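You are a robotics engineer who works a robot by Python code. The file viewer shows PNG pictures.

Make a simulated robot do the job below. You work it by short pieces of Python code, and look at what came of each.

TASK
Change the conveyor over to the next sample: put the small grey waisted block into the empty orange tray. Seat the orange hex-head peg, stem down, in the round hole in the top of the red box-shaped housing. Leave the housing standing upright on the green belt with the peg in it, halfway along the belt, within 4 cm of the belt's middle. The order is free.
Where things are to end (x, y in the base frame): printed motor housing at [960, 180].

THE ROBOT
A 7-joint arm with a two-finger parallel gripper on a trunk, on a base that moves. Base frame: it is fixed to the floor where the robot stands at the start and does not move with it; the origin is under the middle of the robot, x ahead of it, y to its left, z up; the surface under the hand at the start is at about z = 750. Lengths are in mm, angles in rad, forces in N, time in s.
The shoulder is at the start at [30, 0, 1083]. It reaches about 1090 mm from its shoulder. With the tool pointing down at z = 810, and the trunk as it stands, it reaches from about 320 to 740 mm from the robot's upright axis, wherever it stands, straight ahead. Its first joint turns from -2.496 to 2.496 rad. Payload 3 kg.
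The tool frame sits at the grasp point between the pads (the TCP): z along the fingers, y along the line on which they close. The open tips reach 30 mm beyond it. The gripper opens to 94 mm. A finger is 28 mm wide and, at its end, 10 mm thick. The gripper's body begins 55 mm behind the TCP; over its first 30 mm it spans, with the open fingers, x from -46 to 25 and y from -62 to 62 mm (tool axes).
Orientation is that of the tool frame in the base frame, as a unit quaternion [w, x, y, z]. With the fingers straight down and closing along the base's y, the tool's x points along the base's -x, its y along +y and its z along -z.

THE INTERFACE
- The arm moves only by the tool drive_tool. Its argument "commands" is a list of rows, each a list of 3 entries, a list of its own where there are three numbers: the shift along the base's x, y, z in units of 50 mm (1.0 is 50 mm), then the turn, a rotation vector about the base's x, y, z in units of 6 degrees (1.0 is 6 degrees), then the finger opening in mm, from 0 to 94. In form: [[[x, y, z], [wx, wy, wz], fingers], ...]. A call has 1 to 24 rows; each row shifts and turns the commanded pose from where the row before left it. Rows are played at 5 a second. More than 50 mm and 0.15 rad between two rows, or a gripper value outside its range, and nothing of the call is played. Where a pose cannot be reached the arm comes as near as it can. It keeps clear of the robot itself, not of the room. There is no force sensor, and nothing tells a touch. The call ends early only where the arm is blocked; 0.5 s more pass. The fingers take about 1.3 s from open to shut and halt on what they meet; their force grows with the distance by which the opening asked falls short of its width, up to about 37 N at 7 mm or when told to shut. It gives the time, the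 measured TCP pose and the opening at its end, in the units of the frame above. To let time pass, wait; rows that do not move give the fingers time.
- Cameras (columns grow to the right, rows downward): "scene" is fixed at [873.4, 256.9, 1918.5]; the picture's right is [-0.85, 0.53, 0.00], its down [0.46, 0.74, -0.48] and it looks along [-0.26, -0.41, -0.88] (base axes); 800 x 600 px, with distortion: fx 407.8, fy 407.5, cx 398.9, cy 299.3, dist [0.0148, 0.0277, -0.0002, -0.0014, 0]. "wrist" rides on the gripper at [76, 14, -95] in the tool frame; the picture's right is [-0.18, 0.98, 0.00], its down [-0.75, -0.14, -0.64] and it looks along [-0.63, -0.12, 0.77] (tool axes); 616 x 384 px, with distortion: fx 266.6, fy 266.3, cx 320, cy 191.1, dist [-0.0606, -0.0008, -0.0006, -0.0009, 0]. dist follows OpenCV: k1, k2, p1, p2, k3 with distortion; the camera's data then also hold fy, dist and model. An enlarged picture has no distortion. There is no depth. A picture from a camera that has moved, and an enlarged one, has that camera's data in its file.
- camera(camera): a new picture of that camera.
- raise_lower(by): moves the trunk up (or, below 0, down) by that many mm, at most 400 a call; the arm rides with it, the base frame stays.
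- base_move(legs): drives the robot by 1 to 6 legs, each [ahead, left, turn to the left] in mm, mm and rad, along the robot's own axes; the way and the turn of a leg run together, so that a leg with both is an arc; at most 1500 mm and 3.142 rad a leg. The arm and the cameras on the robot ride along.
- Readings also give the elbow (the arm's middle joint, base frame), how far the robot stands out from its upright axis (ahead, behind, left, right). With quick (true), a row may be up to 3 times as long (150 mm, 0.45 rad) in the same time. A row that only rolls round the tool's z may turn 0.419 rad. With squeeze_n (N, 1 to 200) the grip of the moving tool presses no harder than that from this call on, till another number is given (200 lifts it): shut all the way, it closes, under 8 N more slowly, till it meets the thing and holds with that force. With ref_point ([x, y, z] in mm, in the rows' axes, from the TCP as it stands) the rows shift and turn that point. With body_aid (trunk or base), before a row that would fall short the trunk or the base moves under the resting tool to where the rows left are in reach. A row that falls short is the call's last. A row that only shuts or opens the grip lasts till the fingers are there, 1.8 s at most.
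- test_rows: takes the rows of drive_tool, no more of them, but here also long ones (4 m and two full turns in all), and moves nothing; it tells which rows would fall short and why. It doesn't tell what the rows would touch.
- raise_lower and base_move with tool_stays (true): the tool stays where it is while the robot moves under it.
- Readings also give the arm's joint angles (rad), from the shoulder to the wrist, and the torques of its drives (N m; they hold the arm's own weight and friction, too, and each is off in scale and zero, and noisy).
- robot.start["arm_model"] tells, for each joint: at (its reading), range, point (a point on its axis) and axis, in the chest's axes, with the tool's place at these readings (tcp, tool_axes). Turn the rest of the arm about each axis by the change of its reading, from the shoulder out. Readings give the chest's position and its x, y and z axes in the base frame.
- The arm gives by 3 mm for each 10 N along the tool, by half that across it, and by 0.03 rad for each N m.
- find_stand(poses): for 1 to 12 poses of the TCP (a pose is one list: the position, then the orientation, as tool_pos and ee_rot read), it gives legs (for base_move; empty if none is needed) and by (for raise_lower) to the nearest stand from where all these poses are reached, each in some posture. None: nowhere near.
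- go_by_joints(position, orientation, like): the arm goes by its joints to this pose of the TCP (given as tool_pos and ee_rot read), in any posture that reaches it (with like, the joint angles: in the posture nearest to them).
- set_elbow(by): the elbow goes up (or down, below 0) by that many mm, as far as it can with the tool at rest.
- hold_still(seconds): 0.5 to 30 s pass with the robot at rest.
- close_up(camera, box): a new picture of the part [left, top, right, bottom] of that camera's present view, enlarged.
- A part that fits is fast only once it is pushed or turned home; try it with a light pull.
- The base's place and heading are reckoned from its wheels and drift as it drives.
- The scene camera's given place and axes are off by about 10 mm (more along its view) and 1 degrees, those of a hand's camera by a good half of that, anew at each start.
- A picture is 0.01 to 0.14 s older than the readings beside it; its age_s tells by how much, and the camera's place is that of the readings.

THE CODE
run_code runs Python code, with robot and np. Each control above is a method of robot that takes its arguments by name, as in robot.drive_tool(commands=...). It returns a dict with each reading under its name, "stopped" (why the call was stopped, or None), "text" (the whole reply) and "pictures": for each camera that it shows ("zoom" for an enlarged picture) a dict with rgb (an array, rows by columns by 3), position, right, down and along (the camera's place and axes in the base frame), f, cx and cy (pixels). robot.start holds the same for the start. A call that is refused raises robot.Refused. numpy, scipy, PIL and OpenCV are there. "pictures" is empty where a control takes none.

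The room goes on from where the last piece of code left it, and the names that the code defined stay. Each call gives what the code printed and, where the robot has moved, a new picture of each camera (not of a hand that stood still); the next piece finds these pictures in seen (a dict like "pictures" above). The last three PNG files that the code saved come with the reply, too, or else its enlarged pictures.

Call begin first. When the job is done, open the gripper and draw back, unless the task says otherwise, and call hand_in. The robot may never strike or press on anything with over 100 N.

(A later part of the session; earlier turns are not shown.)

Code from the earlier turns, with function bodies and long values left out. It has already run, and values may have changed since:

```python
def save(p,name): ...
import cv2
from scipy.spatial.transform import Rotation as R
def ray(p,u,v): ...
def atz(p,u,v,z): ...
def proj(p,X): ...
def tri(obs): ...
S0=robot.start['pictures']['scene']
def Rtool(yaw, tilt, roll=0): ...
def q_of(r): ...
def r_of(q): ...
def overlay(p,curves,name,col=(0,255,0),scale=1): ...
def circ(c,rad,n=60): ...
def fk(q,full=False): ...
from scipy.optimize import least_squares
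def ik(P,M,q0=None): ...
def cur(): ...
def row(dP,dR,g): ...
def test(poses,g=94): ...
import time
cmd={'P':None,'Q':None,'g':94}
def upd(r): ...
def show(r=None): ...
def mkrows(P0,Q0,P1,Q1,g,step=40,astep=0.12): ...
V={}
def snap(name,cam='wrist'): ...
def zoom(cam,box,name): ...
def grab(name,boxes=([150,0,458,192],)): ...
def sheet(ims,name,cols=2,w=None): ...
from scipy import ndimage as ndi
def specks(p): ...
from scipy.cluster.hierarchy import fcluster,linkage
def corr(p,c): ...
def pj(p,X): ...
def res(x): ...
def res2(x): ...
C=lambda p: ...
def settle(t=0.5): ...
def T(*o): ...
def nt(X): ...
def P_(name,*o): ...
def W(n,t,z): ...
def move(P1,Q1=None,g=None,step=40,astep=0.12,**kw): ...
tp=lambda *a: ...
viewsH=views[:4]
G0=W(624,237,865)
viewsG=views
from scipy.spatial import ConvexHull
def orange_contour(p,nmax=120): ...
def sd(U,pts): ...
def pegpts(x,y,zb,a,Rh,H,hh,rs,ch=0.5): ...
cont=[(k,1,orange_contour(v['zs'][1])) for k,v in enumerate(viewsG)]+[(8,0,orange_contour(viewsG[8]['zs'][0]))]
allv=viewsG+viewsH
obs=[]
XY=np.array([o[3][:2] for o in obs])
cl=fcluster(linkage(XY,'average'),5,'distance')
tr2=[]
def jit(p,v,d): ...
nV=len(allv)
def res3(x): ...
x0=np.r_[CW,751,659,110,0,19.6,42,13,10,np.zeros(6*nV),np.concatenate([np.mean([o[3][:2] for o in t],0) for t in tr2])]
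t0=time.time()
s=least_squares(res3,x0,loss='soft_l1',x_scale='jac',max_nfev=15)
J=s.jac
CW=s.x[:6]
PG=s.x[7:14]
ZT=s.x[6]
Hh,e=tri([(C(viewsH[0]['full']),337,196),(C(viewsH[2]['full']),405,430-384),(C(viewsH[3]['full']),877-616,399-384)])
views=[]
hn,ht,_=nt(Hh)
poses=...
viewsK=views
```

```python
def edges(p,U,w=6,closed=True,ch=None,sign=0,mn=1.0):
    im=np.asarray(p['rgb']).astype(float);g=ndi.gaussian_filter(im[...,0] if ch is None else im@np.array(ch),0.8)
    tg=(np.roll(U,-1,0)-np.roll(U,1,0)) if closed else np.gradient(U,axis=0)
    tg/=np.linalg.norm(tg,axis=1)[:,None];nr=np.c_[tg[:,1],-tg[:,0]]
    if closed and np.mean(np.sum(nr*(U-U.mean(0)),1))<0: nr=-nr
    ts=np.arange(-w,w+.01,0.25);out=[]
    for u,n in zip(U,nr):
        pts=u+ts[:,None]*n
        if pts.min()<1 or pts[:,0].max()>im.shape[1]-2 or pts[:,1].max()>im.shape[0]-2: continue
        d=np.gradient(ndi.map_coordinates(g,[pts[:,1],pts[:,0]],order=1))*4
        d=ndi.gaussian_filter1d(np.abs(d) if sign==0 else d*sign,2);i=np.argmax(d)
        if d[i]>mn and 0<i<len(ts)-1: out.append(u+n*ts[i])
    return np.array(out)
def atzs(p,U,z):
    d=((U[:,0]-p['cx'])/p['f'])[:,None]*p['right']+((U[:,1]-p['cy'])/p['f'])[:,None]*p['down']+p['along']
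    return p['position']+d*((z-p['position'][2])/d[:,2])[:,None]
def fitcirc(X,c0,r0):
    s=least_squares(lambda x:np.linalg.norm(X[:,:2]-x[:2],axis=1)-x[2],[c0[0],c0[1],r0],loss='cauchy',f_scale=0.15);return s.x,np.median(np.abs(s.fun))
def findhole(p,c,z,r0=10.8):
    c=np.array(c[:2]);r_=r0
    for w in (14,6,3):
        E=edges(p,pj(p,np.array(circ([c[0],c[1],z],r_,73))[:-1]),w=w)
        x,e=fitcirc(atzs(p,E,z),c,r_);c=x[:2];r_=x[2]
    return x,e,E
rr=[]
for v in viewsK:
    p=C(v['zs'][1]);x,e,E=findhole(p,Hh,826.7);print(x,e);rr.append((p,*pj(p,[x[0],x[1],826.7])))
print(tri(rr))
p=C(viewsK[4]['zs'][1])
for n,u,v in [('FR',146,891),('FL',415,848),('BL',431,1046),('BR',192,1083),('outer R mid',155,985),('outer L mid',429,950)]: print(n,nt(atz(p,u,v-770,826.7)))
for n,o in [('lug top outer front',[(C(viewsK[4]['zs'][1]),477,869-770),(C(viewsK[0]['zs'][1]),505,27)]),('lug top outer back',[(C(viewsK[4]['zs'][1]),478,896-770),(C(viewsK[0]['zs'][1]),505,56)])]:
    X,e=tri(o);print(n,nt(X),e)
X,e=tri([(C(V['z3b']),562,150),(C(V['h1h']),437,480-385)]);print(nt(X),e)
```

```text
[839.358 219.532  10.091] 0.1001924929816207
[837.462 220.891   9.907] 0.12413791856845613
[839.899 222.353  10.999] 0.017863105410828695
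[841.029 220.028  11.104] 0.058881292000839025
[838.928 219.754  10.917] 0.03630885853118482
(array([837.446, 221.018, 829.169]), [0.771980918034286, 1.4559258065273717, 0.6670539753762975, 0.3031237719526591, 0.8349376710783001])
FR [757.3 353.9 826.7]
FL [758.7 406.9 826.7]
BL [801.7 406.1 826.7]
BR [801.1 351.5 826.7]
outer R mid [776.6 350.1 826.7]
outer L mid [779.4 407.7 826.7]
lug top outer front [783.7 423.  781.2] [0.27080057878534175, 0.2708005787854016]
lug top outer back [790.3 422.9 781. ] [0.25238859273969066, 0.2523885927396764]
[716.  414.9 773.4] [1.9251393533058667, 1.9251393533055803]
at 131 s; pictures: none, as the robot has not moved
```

```python
def goto(P1,Q1,g=None,tol=0.8,atol=0.005,n=2,**kw):
    move(P1,Q1,g,**kw);settle()
    for i in range(n):
        P,Q=cur()
        if np.linalg.norm(P-P1)<tol and (Q1*Q.inv()).magnitude()<atol: break
        move(P1,Q1,g);settle()
    P,Q=cur();print('err',(P-P1).round(1),np.degrees((Q*Q1.inv()).as_rotvec()).round(2))
Qp=Rtool(np.degrees(PG[2]),30)
fw=np.array([np.cos(PG[2]),np.sin(PG[2]),0])
Pg=np.array([PG[0],PG[1],810.5])-12*fw
pre=Pg-Qp.apply([0,0,1])*35+[0,0,10]
move(W(680,300,930),Rtool(-8,25));
goto(pre,Qp,g=60);show()
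def fitpeg(p,x0,free_z=False):
    cc=orange_contour(p,200)
    def f(x):
        hd,st=pegpts(x[0],x[1],x[3] if free_z else ZT,x[2],*PG[3:])
        return np.minimum(sd(pj(p,hd),cc),sd(pj(p,st),cc))
    s=least_squares(f,x0,loss='cauchy',x_scale='jac');return s.x,np.median(np.abs(s.fun))
p=C(zoom('wrist',[225,50,417,170],'g0'))
print(fitpeg(p,[PG[0],PG[1],PG[2],ZT]),fitpeg(p,[PG[0],PG[1],PG[2],ZT],True))
```

```text
err [-0.4  1.1  0.7] [ 0.25 -0.27  0.1 ]
t 137.0 P [627.7 112.7 851.5] z-axis [ 0.504 -0.012 -0.864] y-axis [0.032 0.999 0.004] open 60.0 stopped None q [0.251, 0.251, 0.33, 0.506, 0.398, -0.024, -1.375] base [103.9, 374.8, -0.19] trunk [-47.0, 343.0]
(array([655.82 , 110.374,  -0.029, 750.737]), np.float64(0.19560113763813547)) (array([656.007, 110.352,  -0.028, 750.575]), np.float64(0.1762333802472824))
at 137 s; pictures: scene, wrist, g0.png
```

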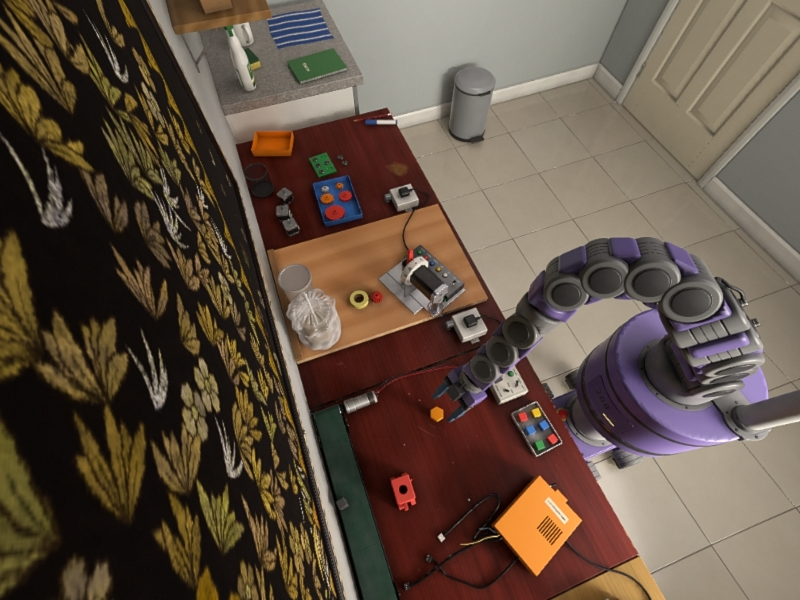

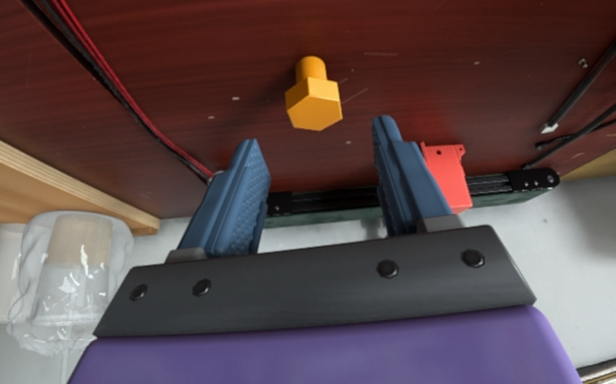

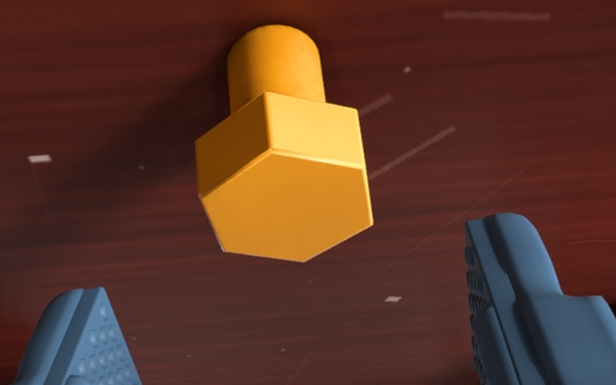

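```python
Pg=np.array([656.3,110.4,810.5])-12*fw
goto(Pg,Qp,g=60,step=15);show()
p=C(zoom('wrist',[225,70,417,190],'g1'))
x,e=fitpeg(p,[PG[0],PG[1],PG[2],ZT],True);print(x,e)
P,Q=cur();tp=lambda *a:P+Q.apply(a)
print('peg head centre in tool',Q.inv().apply(np.array([x[0],x[1],x[3]+33.4])-P))
overlay(p,[[tp(14,s*30,0),tp(14,s*30,30),tp(-14,s*30,30),tp(-14,s*30,0)] for s in(-1,1)],'a.png',scale=2)
zoom('scene',[405,380,485,440],'sg1')
```

```text
err [-0.5 -1.2  0.8] [ 0.06  0.09 -0.07]
t 140.6 P [643.8 109.6 811.3] z-axis [ 0.498 -0.016 -0.867] y-axis [0.035 0.999 0.001] open 60.0 stopped None q [0.159, 0.29, 0.389, 0.475, 0.347, -0.026, -1.386] base [103.9, 374.8, -0.19] trunk [-47.0, 343.0]
[656.37  110.413  -0.033 751.036] 0.938392561796789
peg head centre in tool [ 2.529  1.224 29.537]
at 141 s; pictures: scene, wrist, g1.png, a.png, sg1.png
```

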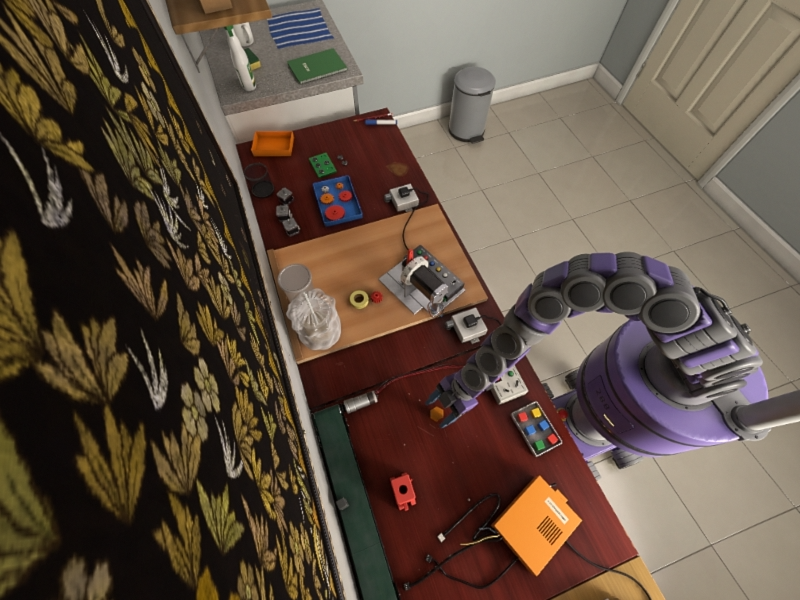

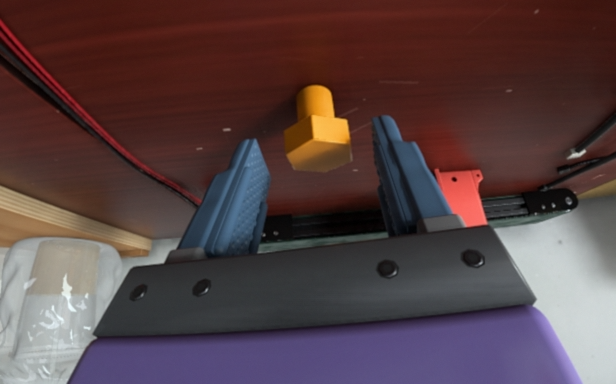

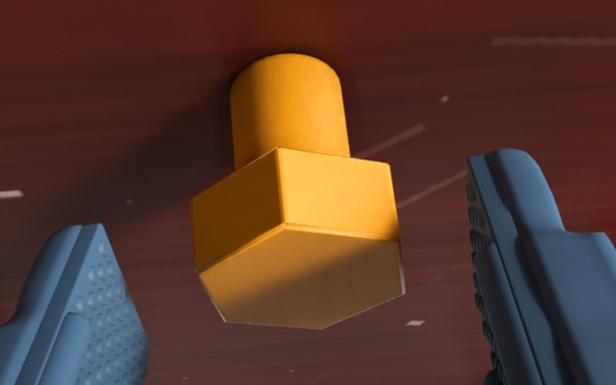

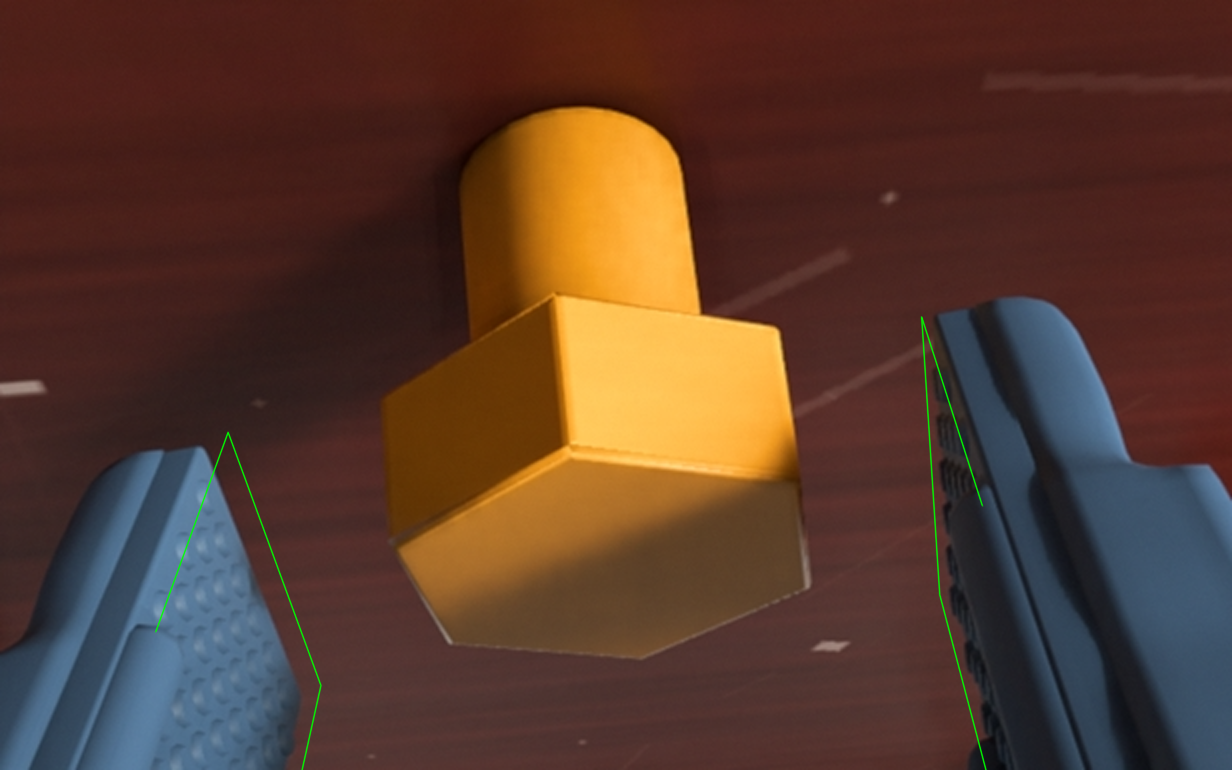

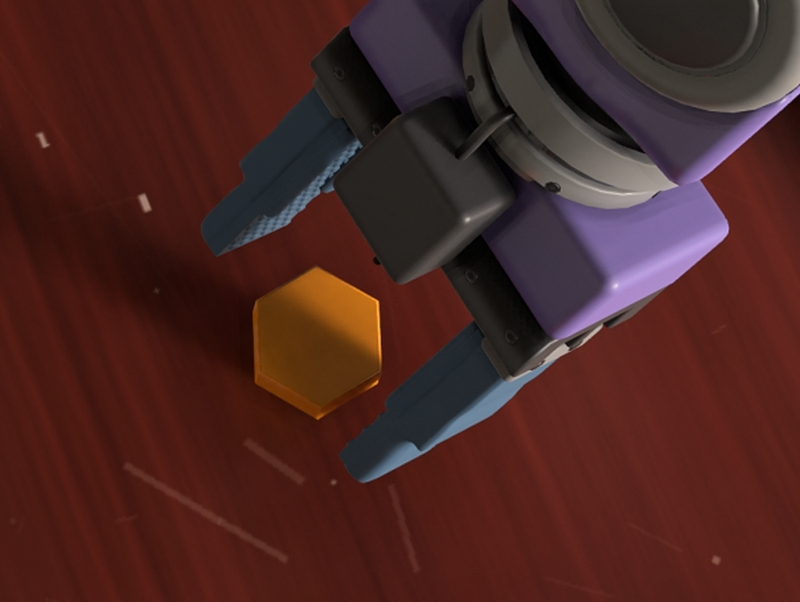

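```python
P,Q=cur()
move(P+[0.5,1.3,-1.8],Q,g=44);settle();show()
def grip(g,sq=None,n=1):
    cmd['g']=g
    kw={} if sq is None else {'squeeze_n':sq}
    r=upd(robot.drive_tool(commands=[[[0,0,0],[0,0,0],g]]*n,**kw));return r
grip(0,20,3);settle();show()
p=C(zoom('wrist',[225,70,417,190],'g2'))
```

```text
t 141.8 P [643.5 110.5 808.2] z-axis [ 0.497 -0.014 -0.868] y-axis [0.032 0.999 0.002] open 43.9 stopped None q [0.152, 0.291, 0.394, 0.473, 0.344, -0.026, -1.386] base [103.9, 374.8, -0.19] trunk [-47.0, 343.0]
t 143.7 P [643.7 110.7 808.5] z-axis [ 0.5   -0.012 -0.866] y-axis [0.03  1.    0.004] open 32.9 stopped None q [0.15, 0.291, 0.398, 0.475, 0.339, -0.028, -1.388] base [103.9, 374.8, -0.19] trunk [-47.0, 343.0]
at 144 s; pictures: scene, wrist, g2.png
```

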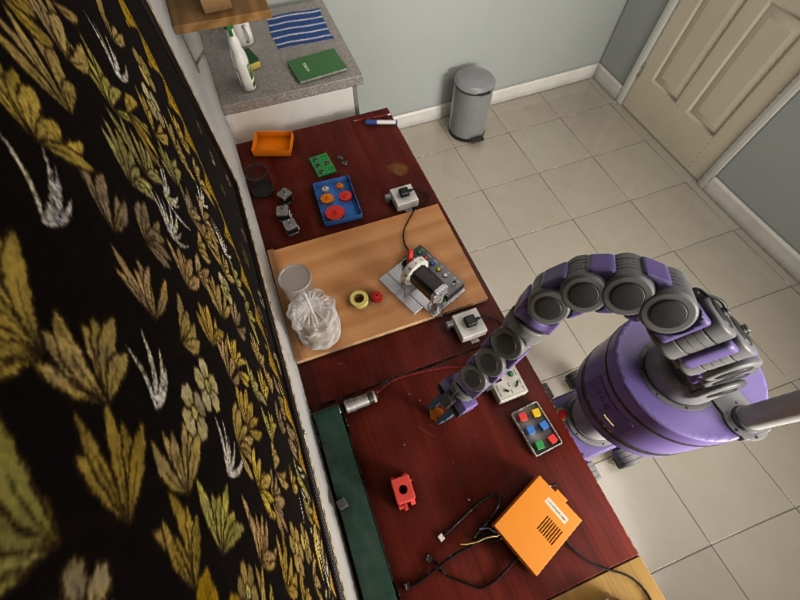

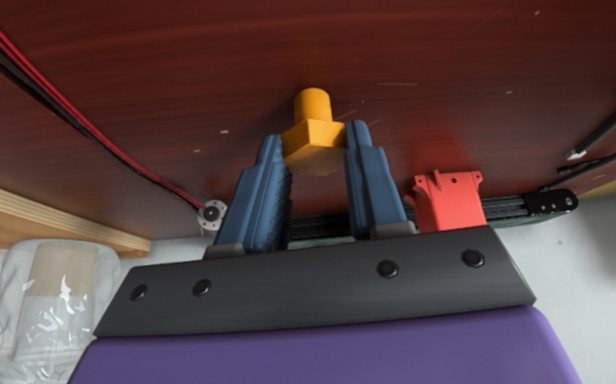

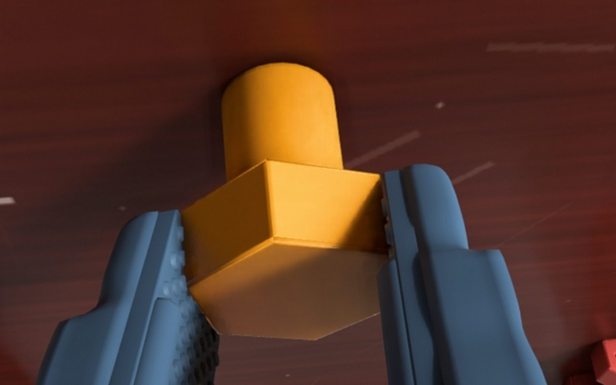

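```python
Pgr,Qgr=cur()
def pegmodel(c,rv,a):
    hd,st=pegpts(0,0,0,a,*PG[3:]);Rr=R.from_rotvec([rv[0],rv[1],0]);return Rr.apply(hd)+c,Rr.apply(st)+c
def peg_edges(p):
    cc=orange_contour(p,300);im=np.asarray(p['rgb']).astype(float)
    blue=ndi.binary_dilation(im[...,2]>im[...,0]+5,iterations=8)
    return cc[~blue[cc[:,1].astype(int),cc[:,0].astype(int)]]
def fitpeg6(p,c0,a0,cc=None):
    cc=peg_edges(p) if cc is None else cc
    def f(x):
        hd,st=pegmodel(x[:3],x[3:5],x[5])
        return np.r_[np.minimum(sd(pj(p,hd),cc),sd(pj(p,st),cc)),x[3:5]/0.05,(x[5]-a0)/0.03]
    s=least_squares(f,np.r_[c0,0,0,a0],loss='cauchy',f_scale=0.5,x_scale='jac');return s.x,np.median(np.abs(s.fun))
x,e=fitpeg6(p,[656.4,110.4,751],PG[2]);print(x,e)
tipT=Qgr.inv().apply(x[:3]-Pgr);print('stem end in tool',tipT)
move(Pgr+[0,0,30],Qgr,step=15);move(Pgr+[0,0,120],Qgr)
Qi=Rtool(-11,30)
HOLE=np.array([839.3,220.7,827.0])
Pi=HOLE-Qi.apply(tipT);print(Pi)
print(test([(Pi+[0,0,40],Qi),(Pi+[0,0,-27],Qi)],g=0)['text'])
move(Pi+[0,0,45],Qi,step=30);goto(Pi+[0,0,15],Qi,step=15);show()
p=C(zoom('wrist',[220,20,412,190],'i0'))
zoom('scene',[370,465,440,518],'si0')
```

```text
[660.405 110.634 746.574   0.004   0.054  -0.063] 4.741541718942415
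stem end in tool [16.518  0.193 61.976]
[822.886 223.694 888.932]
every row is in reach
err [ 1.3  1.3 -0.8] [ 0.06 -0.39  0.45]
t 151.8 P [824.2 225.  903.1] z-axis [ 0.498 -0.091 -0.863] y-axis [0.183 0.983 0.002] open 32.9 stopped None q [0.421, 0.305, -0.37, 0.309, 0.74, 0.134, -0.312] base [103.9, 374.8, -0.19] trunk [-47.0, 343.0]
at 152 s; pictures: scene, wrist, i0.png, si0.png
```

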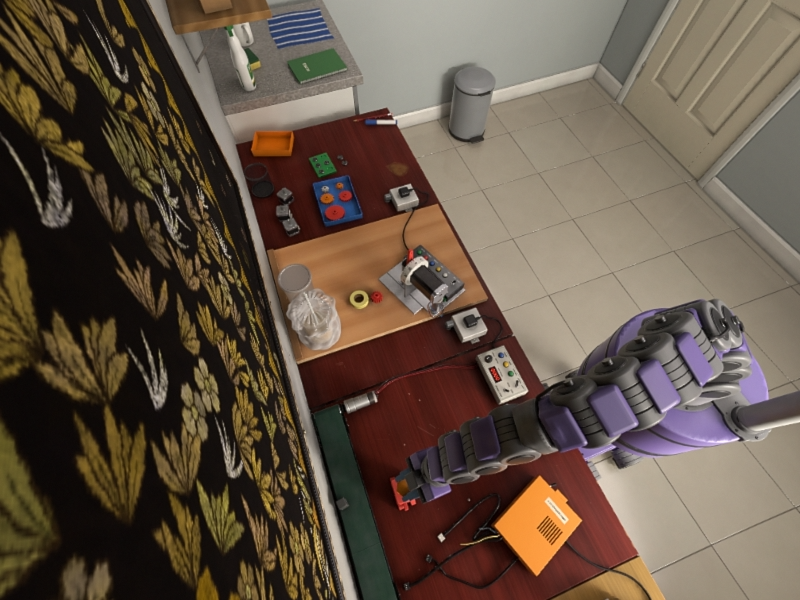

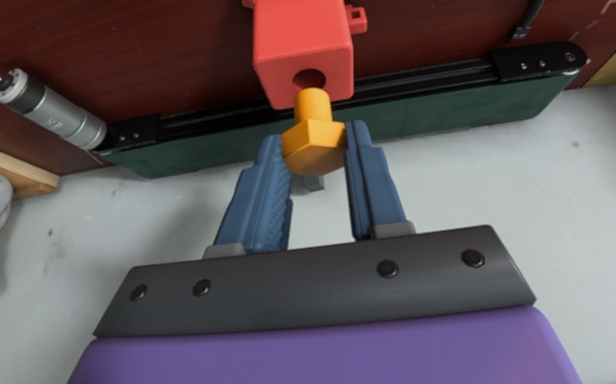

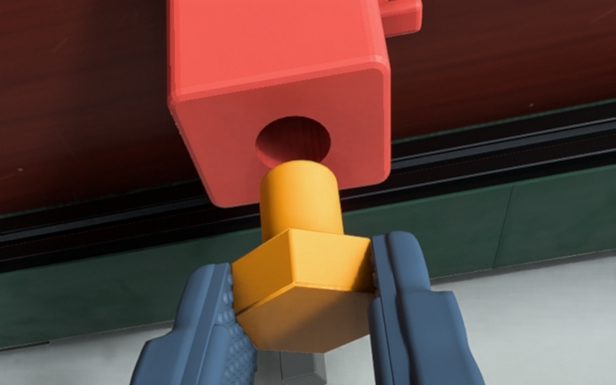

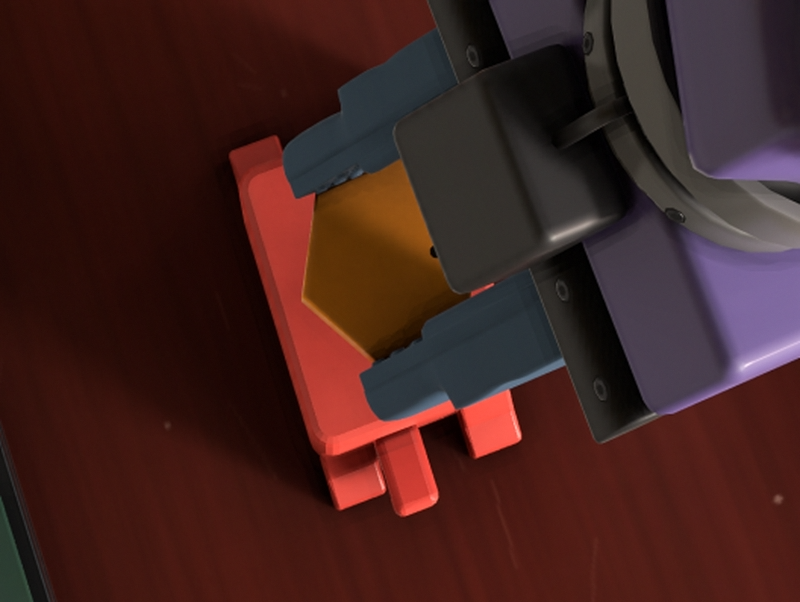

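```python
def hull_samples(U,step=3):
    h=U[ConvexHull(U).vertices];out=[]
    for a,b in zip(h,np.roll(h,-1,0)):
        n=max(1,int(np.linalg.norm(b-a)/step));out+=[a+(b-a)*k/n for k in range(n)]
    return np.array(out)
def fitpegE(p,x0,ws=(10,5,2.5),zfix=None,stem_min=None):
    x=np.array(x0,float);im=np.asarray(p['rgb']).astype(float)
    blue=ndi.binary_dilation(im[...,2]>im[...,0]+12,iterations=6)
    for w in ws:
        hd,st=pegmodel(x[:3],x[3:5],x[5]);Uh,Us=pj(p,hd),pj(p,st)
        ch=[0.3,1,-1.0]
        Eh=edges(p,hull_samples(Uh),w=w,ch=ch,sign=-1);Es=edges(p,hull_samples(Us),w=w,ch=ch,sign=-1)
        Eh=Eh[sd(Us,Eh)>3];Es=Es[sd(Uh,Es)>3]
        Eh=Eh[~blue[Eh[:,1].astype(int),Eh[:,0].astype(int)]]
        def f(y):
            hd,st=pegmodel(y[:3],y[3:5],y[5])
            return np.r_[sd(pj(p,hd),Eh),sd(pj(p,st),Es),(y[3:6]-np.array(x0)[3:6])/0.02,0 if zfix is None else (y[2]-zfix)*10]
        s=least_squares(f,x,loss='soft_l1',f_scale=0.3,x_scale='jac');x=s.x
    return x,np.median(np.abs(s.fun)),np.r_[Eh,Es]
x1,e,_=fitpegE(C(V['g1']),[656.4,110.4,751,0,0,PG[2]]);print('before grasp',x1,e)
x2,e,_=fitpegE(C(V['g2']),[656.4,110.4,751,0,0,PG[2]]);print('grasped',x2,e)
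tipT=Qgr.inv().apply(x2[:3]-Pgr);print(tipT)
P,Q=cur();p=C(V['i0'])
x3,e,E=fitpegE(p,np.r_[P+Q.apply(tipT),0,0,np.radians(-10.6)]);print('now',x3,e,Q.inv().apply(x3[:3]-P))
xh,e,Eh=findhole(p,HOLE,827.0,11);print(xh,e)
hd,st=pegmodel(x3[:3],x3[3:5],x3[5])
overlay(p,[circ([xh[0],xh[1],827],xh[2]),st[:48],hd[6:12],hd[12:18],circ([x3[0],x3[1],827],10.4)],'a.png',scale=2)
```

```text
before grasp [655.19  110.287 751.798  -0.005   0.008  -0.032] 0.24588572213126708
grasped [654.526 110.92  752.131  -0.003   0.011  -0.018] 0.25965141099536027
[18.833  0.325 54.221]
now [833.461 222.406 846.666  -0.007   0.006  -0.183] 0.32544128051942506 [20.273 -0.982 53.529]
[839.059 220.194  11.007] 0.0374405875167092
at 152 s; pictures: a.png
```

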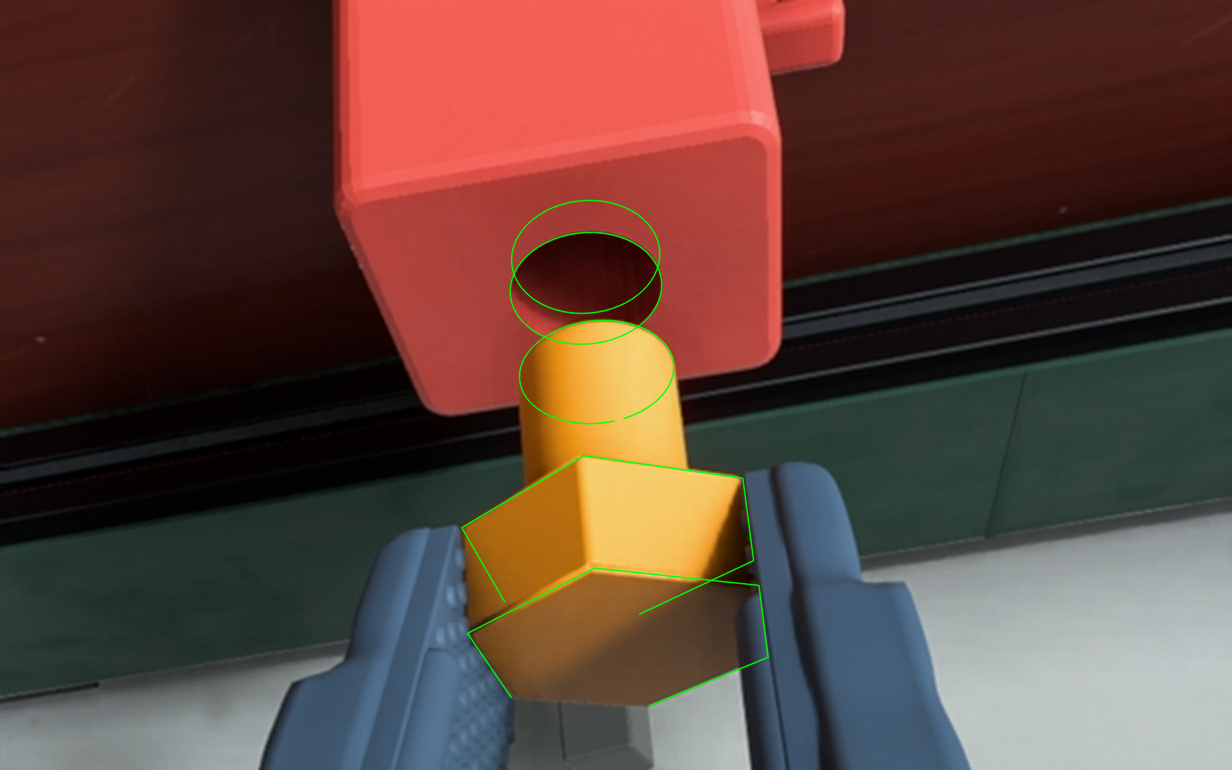

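```python
def nudge(d,rv=(0,0,0),n=1,wait=0.5):
    upd(robot.drive_tool(commands=[row(np.array(d,float)/n,R.from_rotvec(np.array(rv,float)/n),cmd['g']) for _ in range(n)]));settle(wait)
def meas(name):
    global x3,xh
    P,Q=cur();p=C(zoom('wrist',[235,50,395,180],name))
    x3,e,E=fitpegE(p,np.r_[P+Q.apply([19.5,-0.3,53.9]),0,0,np.radians(-10.6)])
    hd,st=pegmodel(x3[:3],x3[3:5],x3[5]);Us=pj(p,st);Uh=pj(p,hd)
    c=np.array(xh[:2])
    for w in (12,5,3):
        U=pj(p,np.array(circ([c[0],c[1],827],11,145))[:-1]);Eh=edges(p,U,w=w,sign=1)
        Eh=Eh[(sd(Us,Eh)>3)&(sd(Uh,Eh)>3)];X=atzs(p,Eh,827)
        s=least_squares(lambda x:np.linalg.norm(X[:,:2]-x,axis=1)-11.0,c,loss='cauchy',f_scale=0.1);c=s.x
    xh=np.r_[c,11]
    print('peg',x3,round(e,2),'hole',c,len(Eh),'offset n,t,h',nt(x3[:3]-np.r_[c,827]))
    overlay(p,[circ([xh[0],xh[1],827],11),st[:48],hd[6:12],hd[12:18]],'a.png',scale=2)
d=np.array([xh[0]-x3[0]-0.5,xh[1]-x3[1],831.5-x3[2]]);print(d)
nudge(d,n=3);show();meas('i1')
zoom('scene',[370,465,440,518],'si1')
```

```text
[  5.097  -2.212 -15.166]
t 154.0 P [829.3 223.2 886.6] z-axis [ 0.497 -0.095 -0.863] y-axis [ 0.186  0.983 -0.001] open 32.9 stopped None q [0.436, 0.323, -0.375, 0.298, 0.682, 0.127, -0.262] base [103.9, 374.8, -0.19] trunk [-47.0, 343.0]
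peg [839.489 220.669 830.89   -0.003   0.003  -0.159] 0.4 hole [839.771 220.384] 75 offset n,t,h [-0.3  0.2  3.9]
at 154 s; pictures: scene, wrist, i1.png, a.png, si1.png
```

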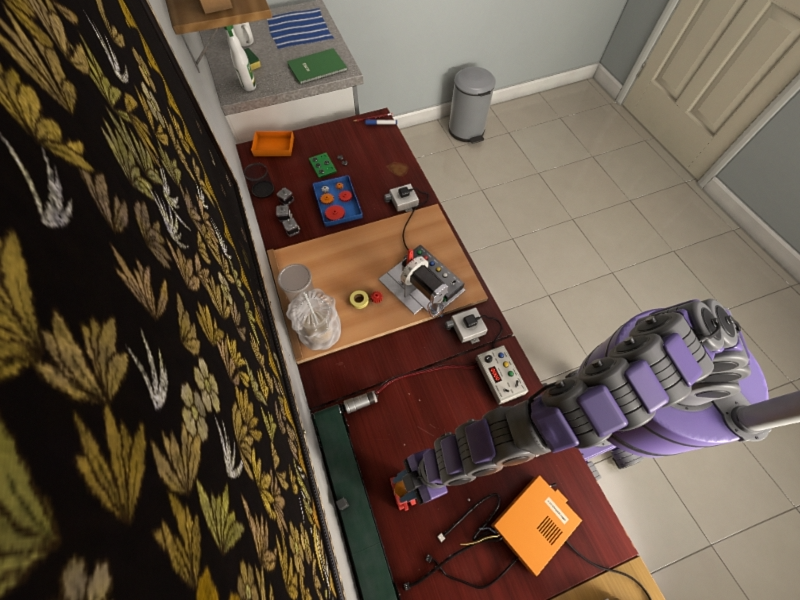

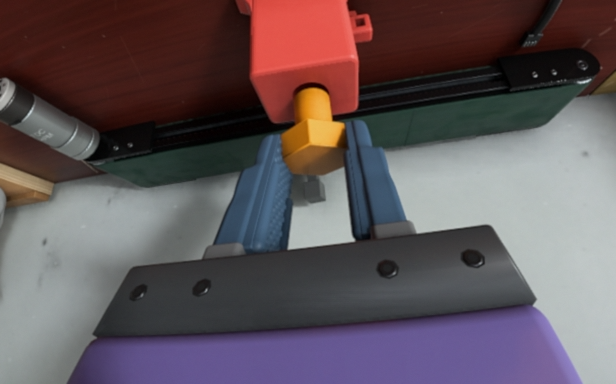

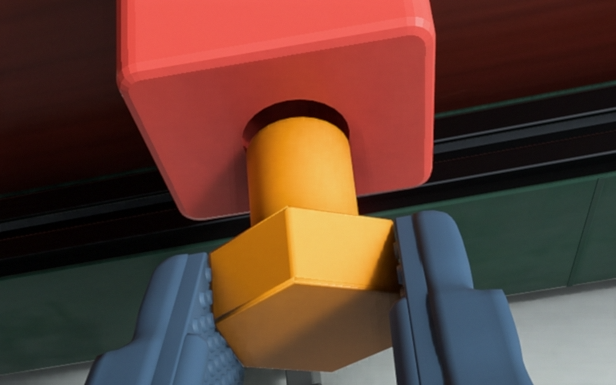

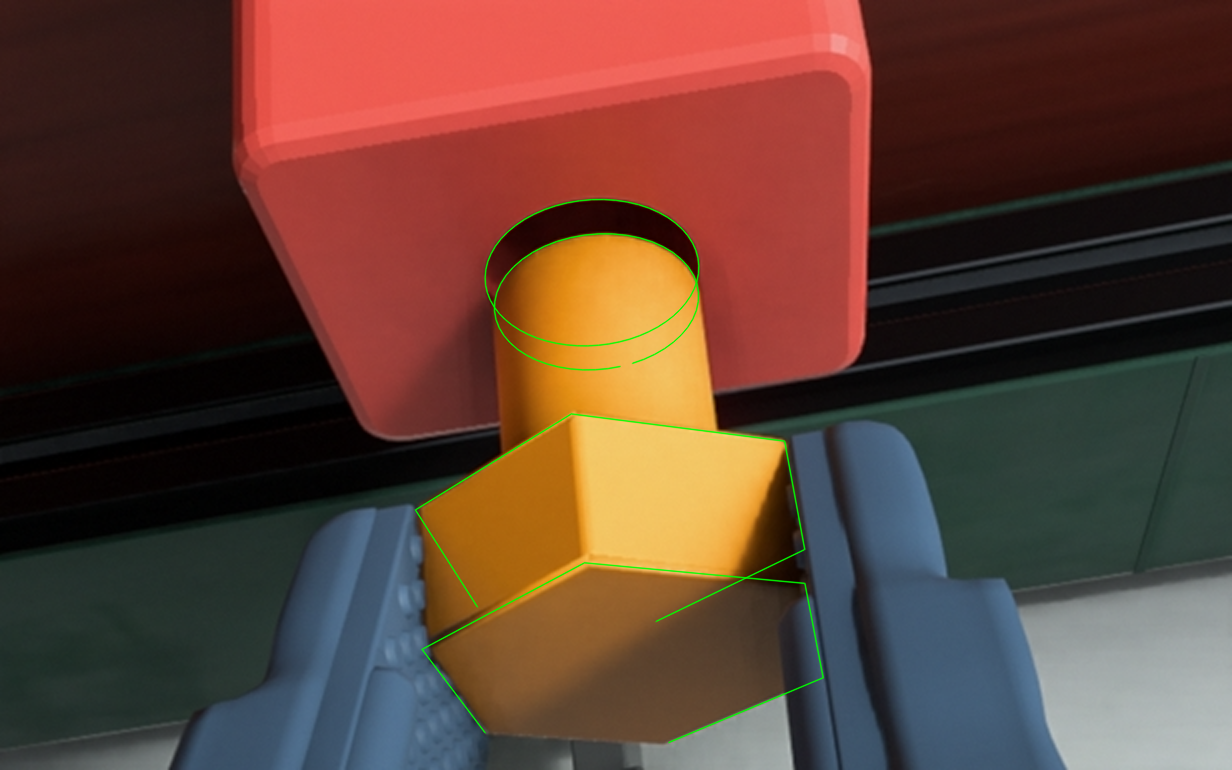

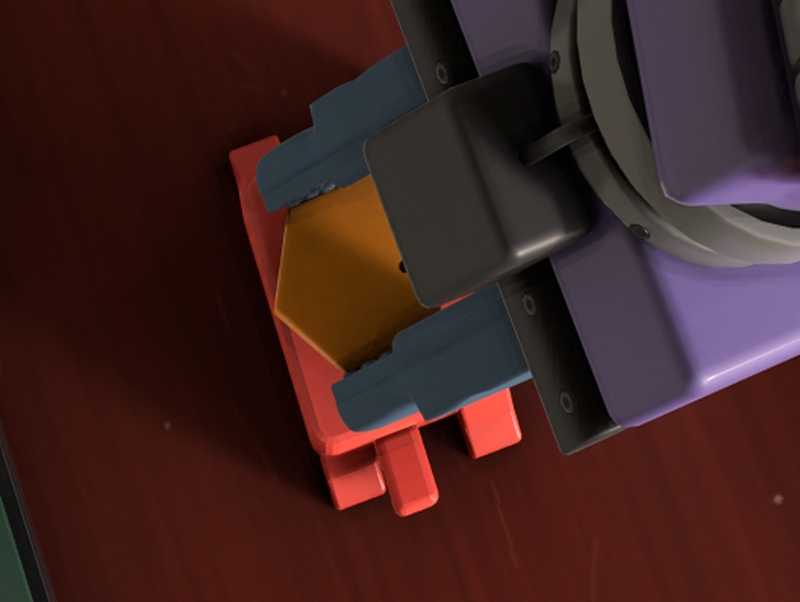

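```python
ps=V['s2'];h0=atz(ps,370,429,827);xs,e,_=findhole(ps,h0,827);print(xs,e)
c=atz(V['si1'],274.5,312,872);a=atz(V['si1'],343,372,872);b=atz(V['si1'],290,209,872)
print(c,a,b,np.linalg.norm(a-c),np.linalg.norm(b-c))
d=c-(a+b)/2;d/=np.linalg.norm(d);print(np.degrees(np.arctan2(d[1],d[0])))
d=np.array([np.cos(-0.18),np.sin(-0.18),0])
print('offset',nt(c-19.7*d-np.r_[xs[:2],827]))
# refine the scene camera's place from points known in the first frame
pts=[(V['sh'],341,302,[766.6,224.2,827]),(V['sb'],324,289,[977,162.3,844.5]),(S0,436.5,414.5,[652.8,103.4,792]),(S0,639,556,[420.1,632.3,751]),(V['s2'],376,237,[768.3,119.7,751]),(V['s2'],441,44,[676.9,62,751]),(V['s2'],396,17,[665.9,38.9,751])]
for p_,u,v,X in pts: print(np.array(X)-atz(p_,u,v,X[2]))
```

```text
[824.801 198.241  10.434] 0.023516628858974542
[847.837 194.943 872.   ] [841.86  211.598 872.   ] [835.117 180.339 872.   ] 17.695024494704075 19.367340497618528
-6.2591459084500185
offset [ 3.5  0.9 45. ]
[ 9.248 14.703  0.   ]
[12.787 14.933  0.   ]
[ 5.165 14.646  0.   ]
[ 3.815 23.878  0.   ]
[ 8.712 16.362  0.   ]
[19.208 39.089  0.   ]
[-7.338 47.045  0.   ]
at 154 s; pictures: none, as the robot has not moved
```

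```python
def scene_meas(name,zt):
    p=zoom('scene',[370,465,440,518],name)
    x=np.r_[xs[:2],-0.18]
    for w in (22,8,3):
        Es=[]
        for sgn in(1,-1):
            A=np.r_[x[:2]+19.7*np.array([np.cos(x[2]),np.sin(x[2])]),zt];B=np.r_[x[:2]+19.7*np.array([np.cos(x[2]+sgn*np.pi/3),np.sin(x[2]+sgn*np.pi/3)]),zt]
            U=pj(p,A+np.linspace(0.12,0.75,25)[:,None]*(B-A))
            im=np.asarray(p['rgb']).astype(float);q=dict(p);q['rgb']=np.dstack([200*(im[...,1]-im[...,2])/(im[...,0]+20)]*3)
            Es.append(atzs(p,edges(q,U,w=w,closed=False,mn=0.3),zt))
        def f(y): return np.concatenate([(E[:,:2]-y[:2])@[np.cos(y[2]+s*np.pi/6),np.sin(y[2]+s*np.pi/6)]-17.1 for E,s in zip(Es,(1,-1))])
        s=least_squares(f,x,loss='cauchy',f_scale=0.2);x=s.x
    print('scene offset',nt(np.r_[x[:2]-xs[:2],0]),'yaw',np.degrees(x[2]),np.median(np.abs(s.fun)))
    overlay(p,[[np.r_[x[:2]+19.7*np.array([np.cos(x[2]+k*np.pi/3),np.sin(x[2]+k*np.pi/3)]),zt] for k in range(7)],circ([xs[0],xs[1],827],11)],'b.png',scale=1.5)
    return nt(np.r_[x[:2]-xs[:2],0])
scene_meas('si1',870)
nudge(W(-3,0,1));show();meas('i2');scene_meas('si2',871)
```

```text
scene offset [3.8 1.  0. ] yaw -10.346524160633622 0.039807916889715855
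t 155.2 P [826.1 224.7 887.6] z-axis [ 0.497 -0.093 -0.863] y-axis [0.184 0.983 0.   ] open 32.9 stopped None q [0.429, 0.319, -0.374, 0.304, 0.707, 0.126, -0.284] base [103.9, 374.8, -0.19] trunk [-47.0, 343.0]
peg [838.239 221.292 829.865  -0.005   0.004  -0.173] 0.44 hole [839.751 220.061] 66 offset n,t,h [-1.7  0.9  2.9]
scene offset [1.2 1.9 0. ] yaw -10.309031280478923 0.0307002608797049
at 155 s; pictures: scene, wrist, a.png, si2.png, b.png
```

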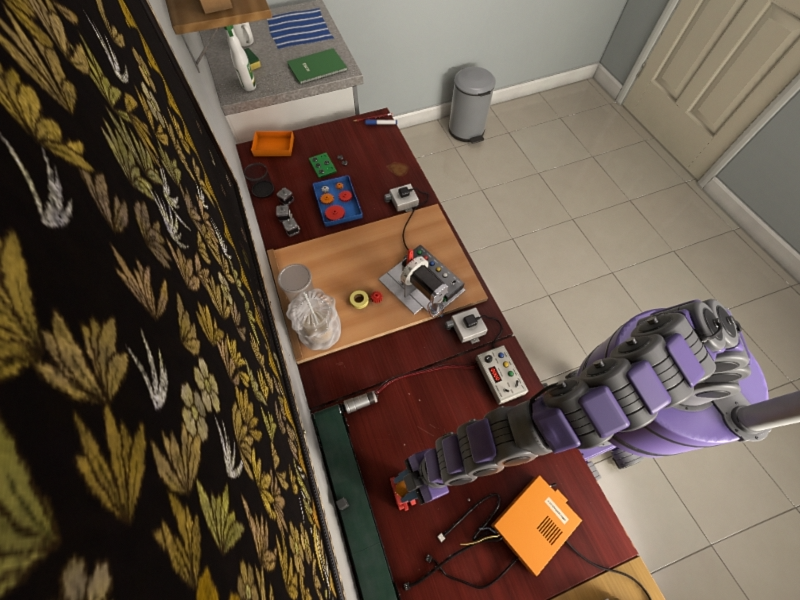

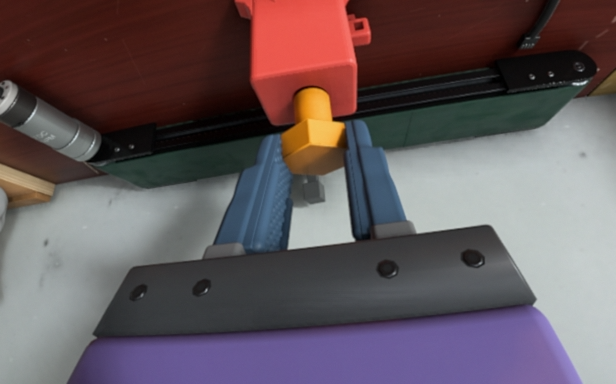

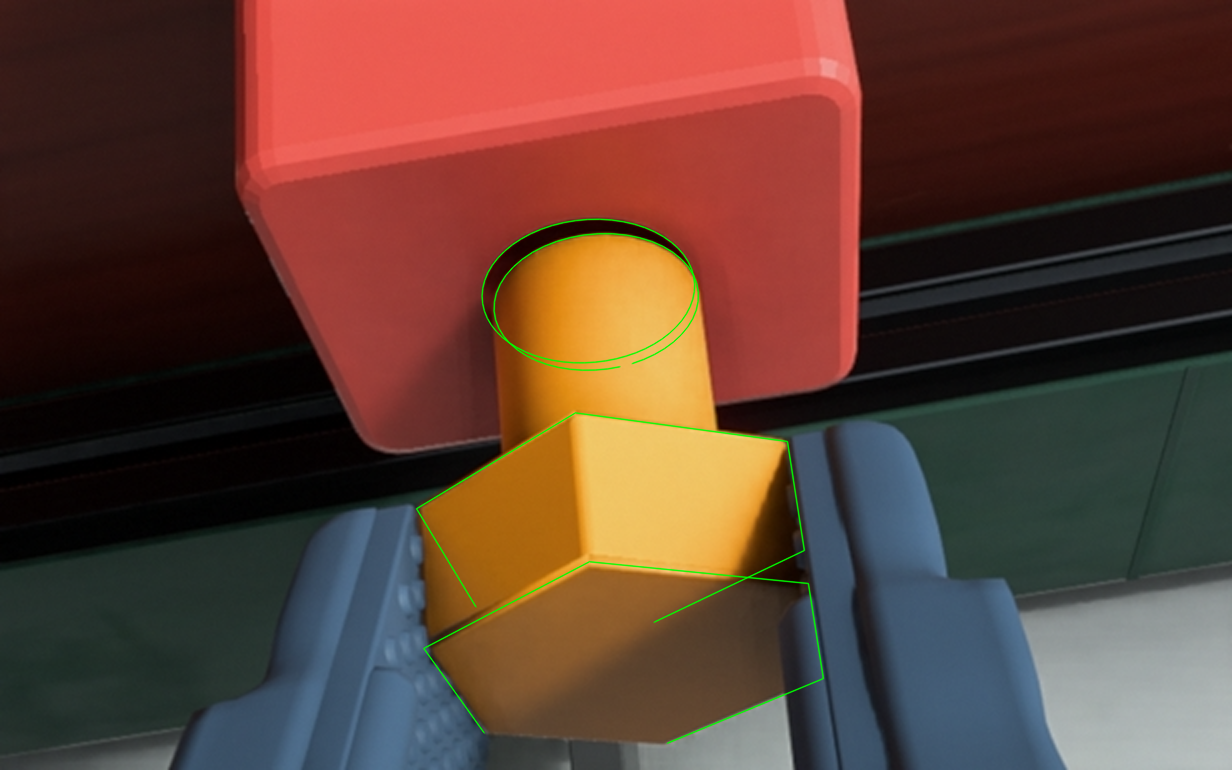

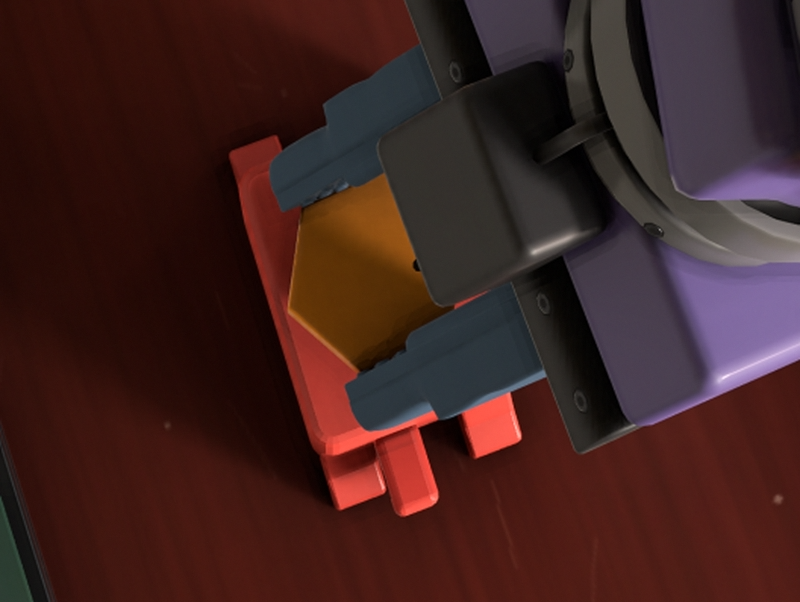

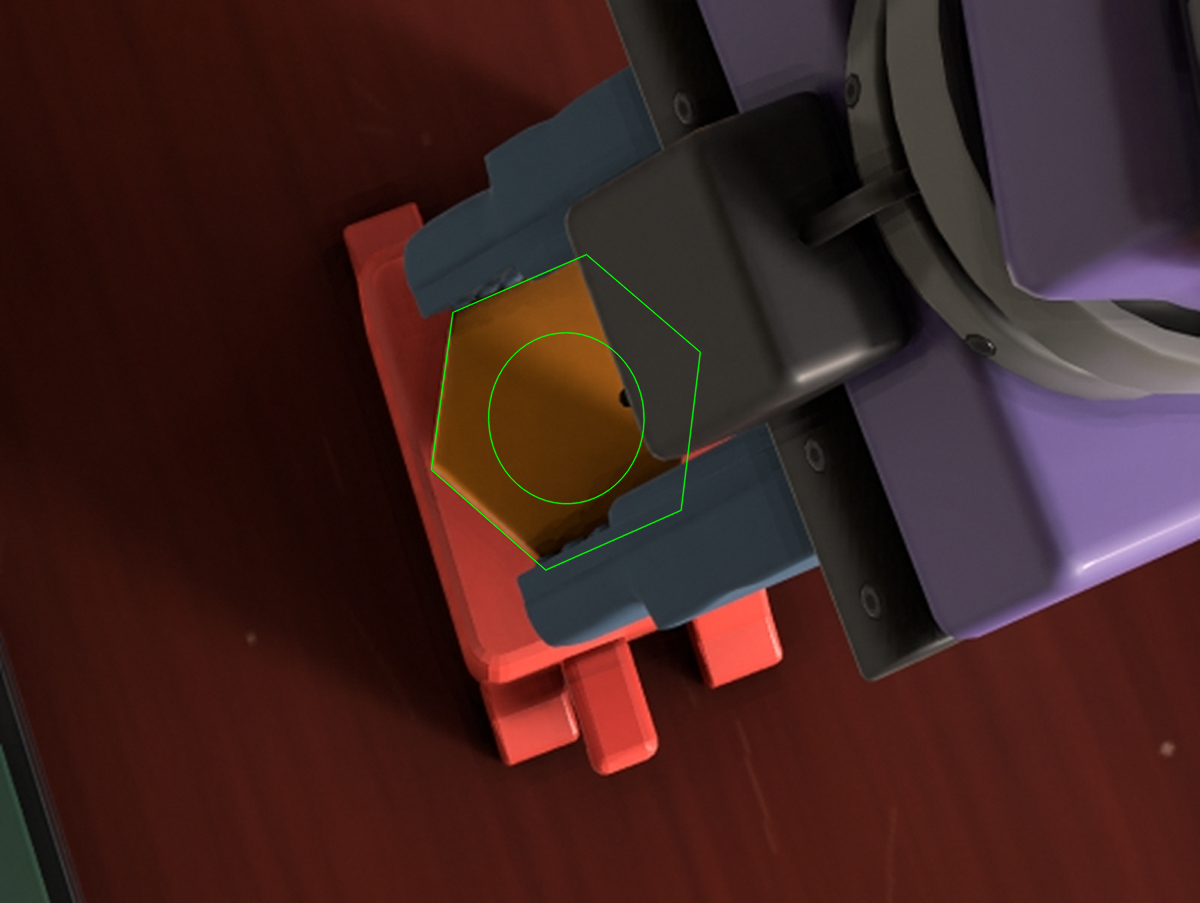

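```python
nudge(W(-0.4,-1.0,0.3));show();meas('i3');scene_meas('si3',870)
A=[atz(V['sh'],u,v,827) for u,v in [(265,325),(418,268),(305,192),(378,410)]];print(nt(A[0])-nt(A[1]),nt(A[2])-nt(A[3]))
```

```text
t 156.3 P [825.5 222.3 887.4] z-axis [ 0.497 -0.093 -0.863] y-axis [0.184 0.983 0.   ] open 32.9 stopped None q [0.429, 0.319, -0.374, 0.305, 0.714, 0.126, -0.293] base [104.0, 374.8, -0.19] trunk [-47.0, 343.0]
peg [834.517 219.328 830.94   -0.003   0.004  -0.165] 0.4 hole [837.257 219.357] 68 offset n,t,h [-2.7 -0.6  3.9]
scene offset [0.9 0.2 0. ] yaw -10.300972019014331 0.029308951642368797
[43.  -1.5  0. ] [ -2.4 -55.6   0. ]
at 156 s; pictures: scene, wrist, a.png, si3.png, b.png
```

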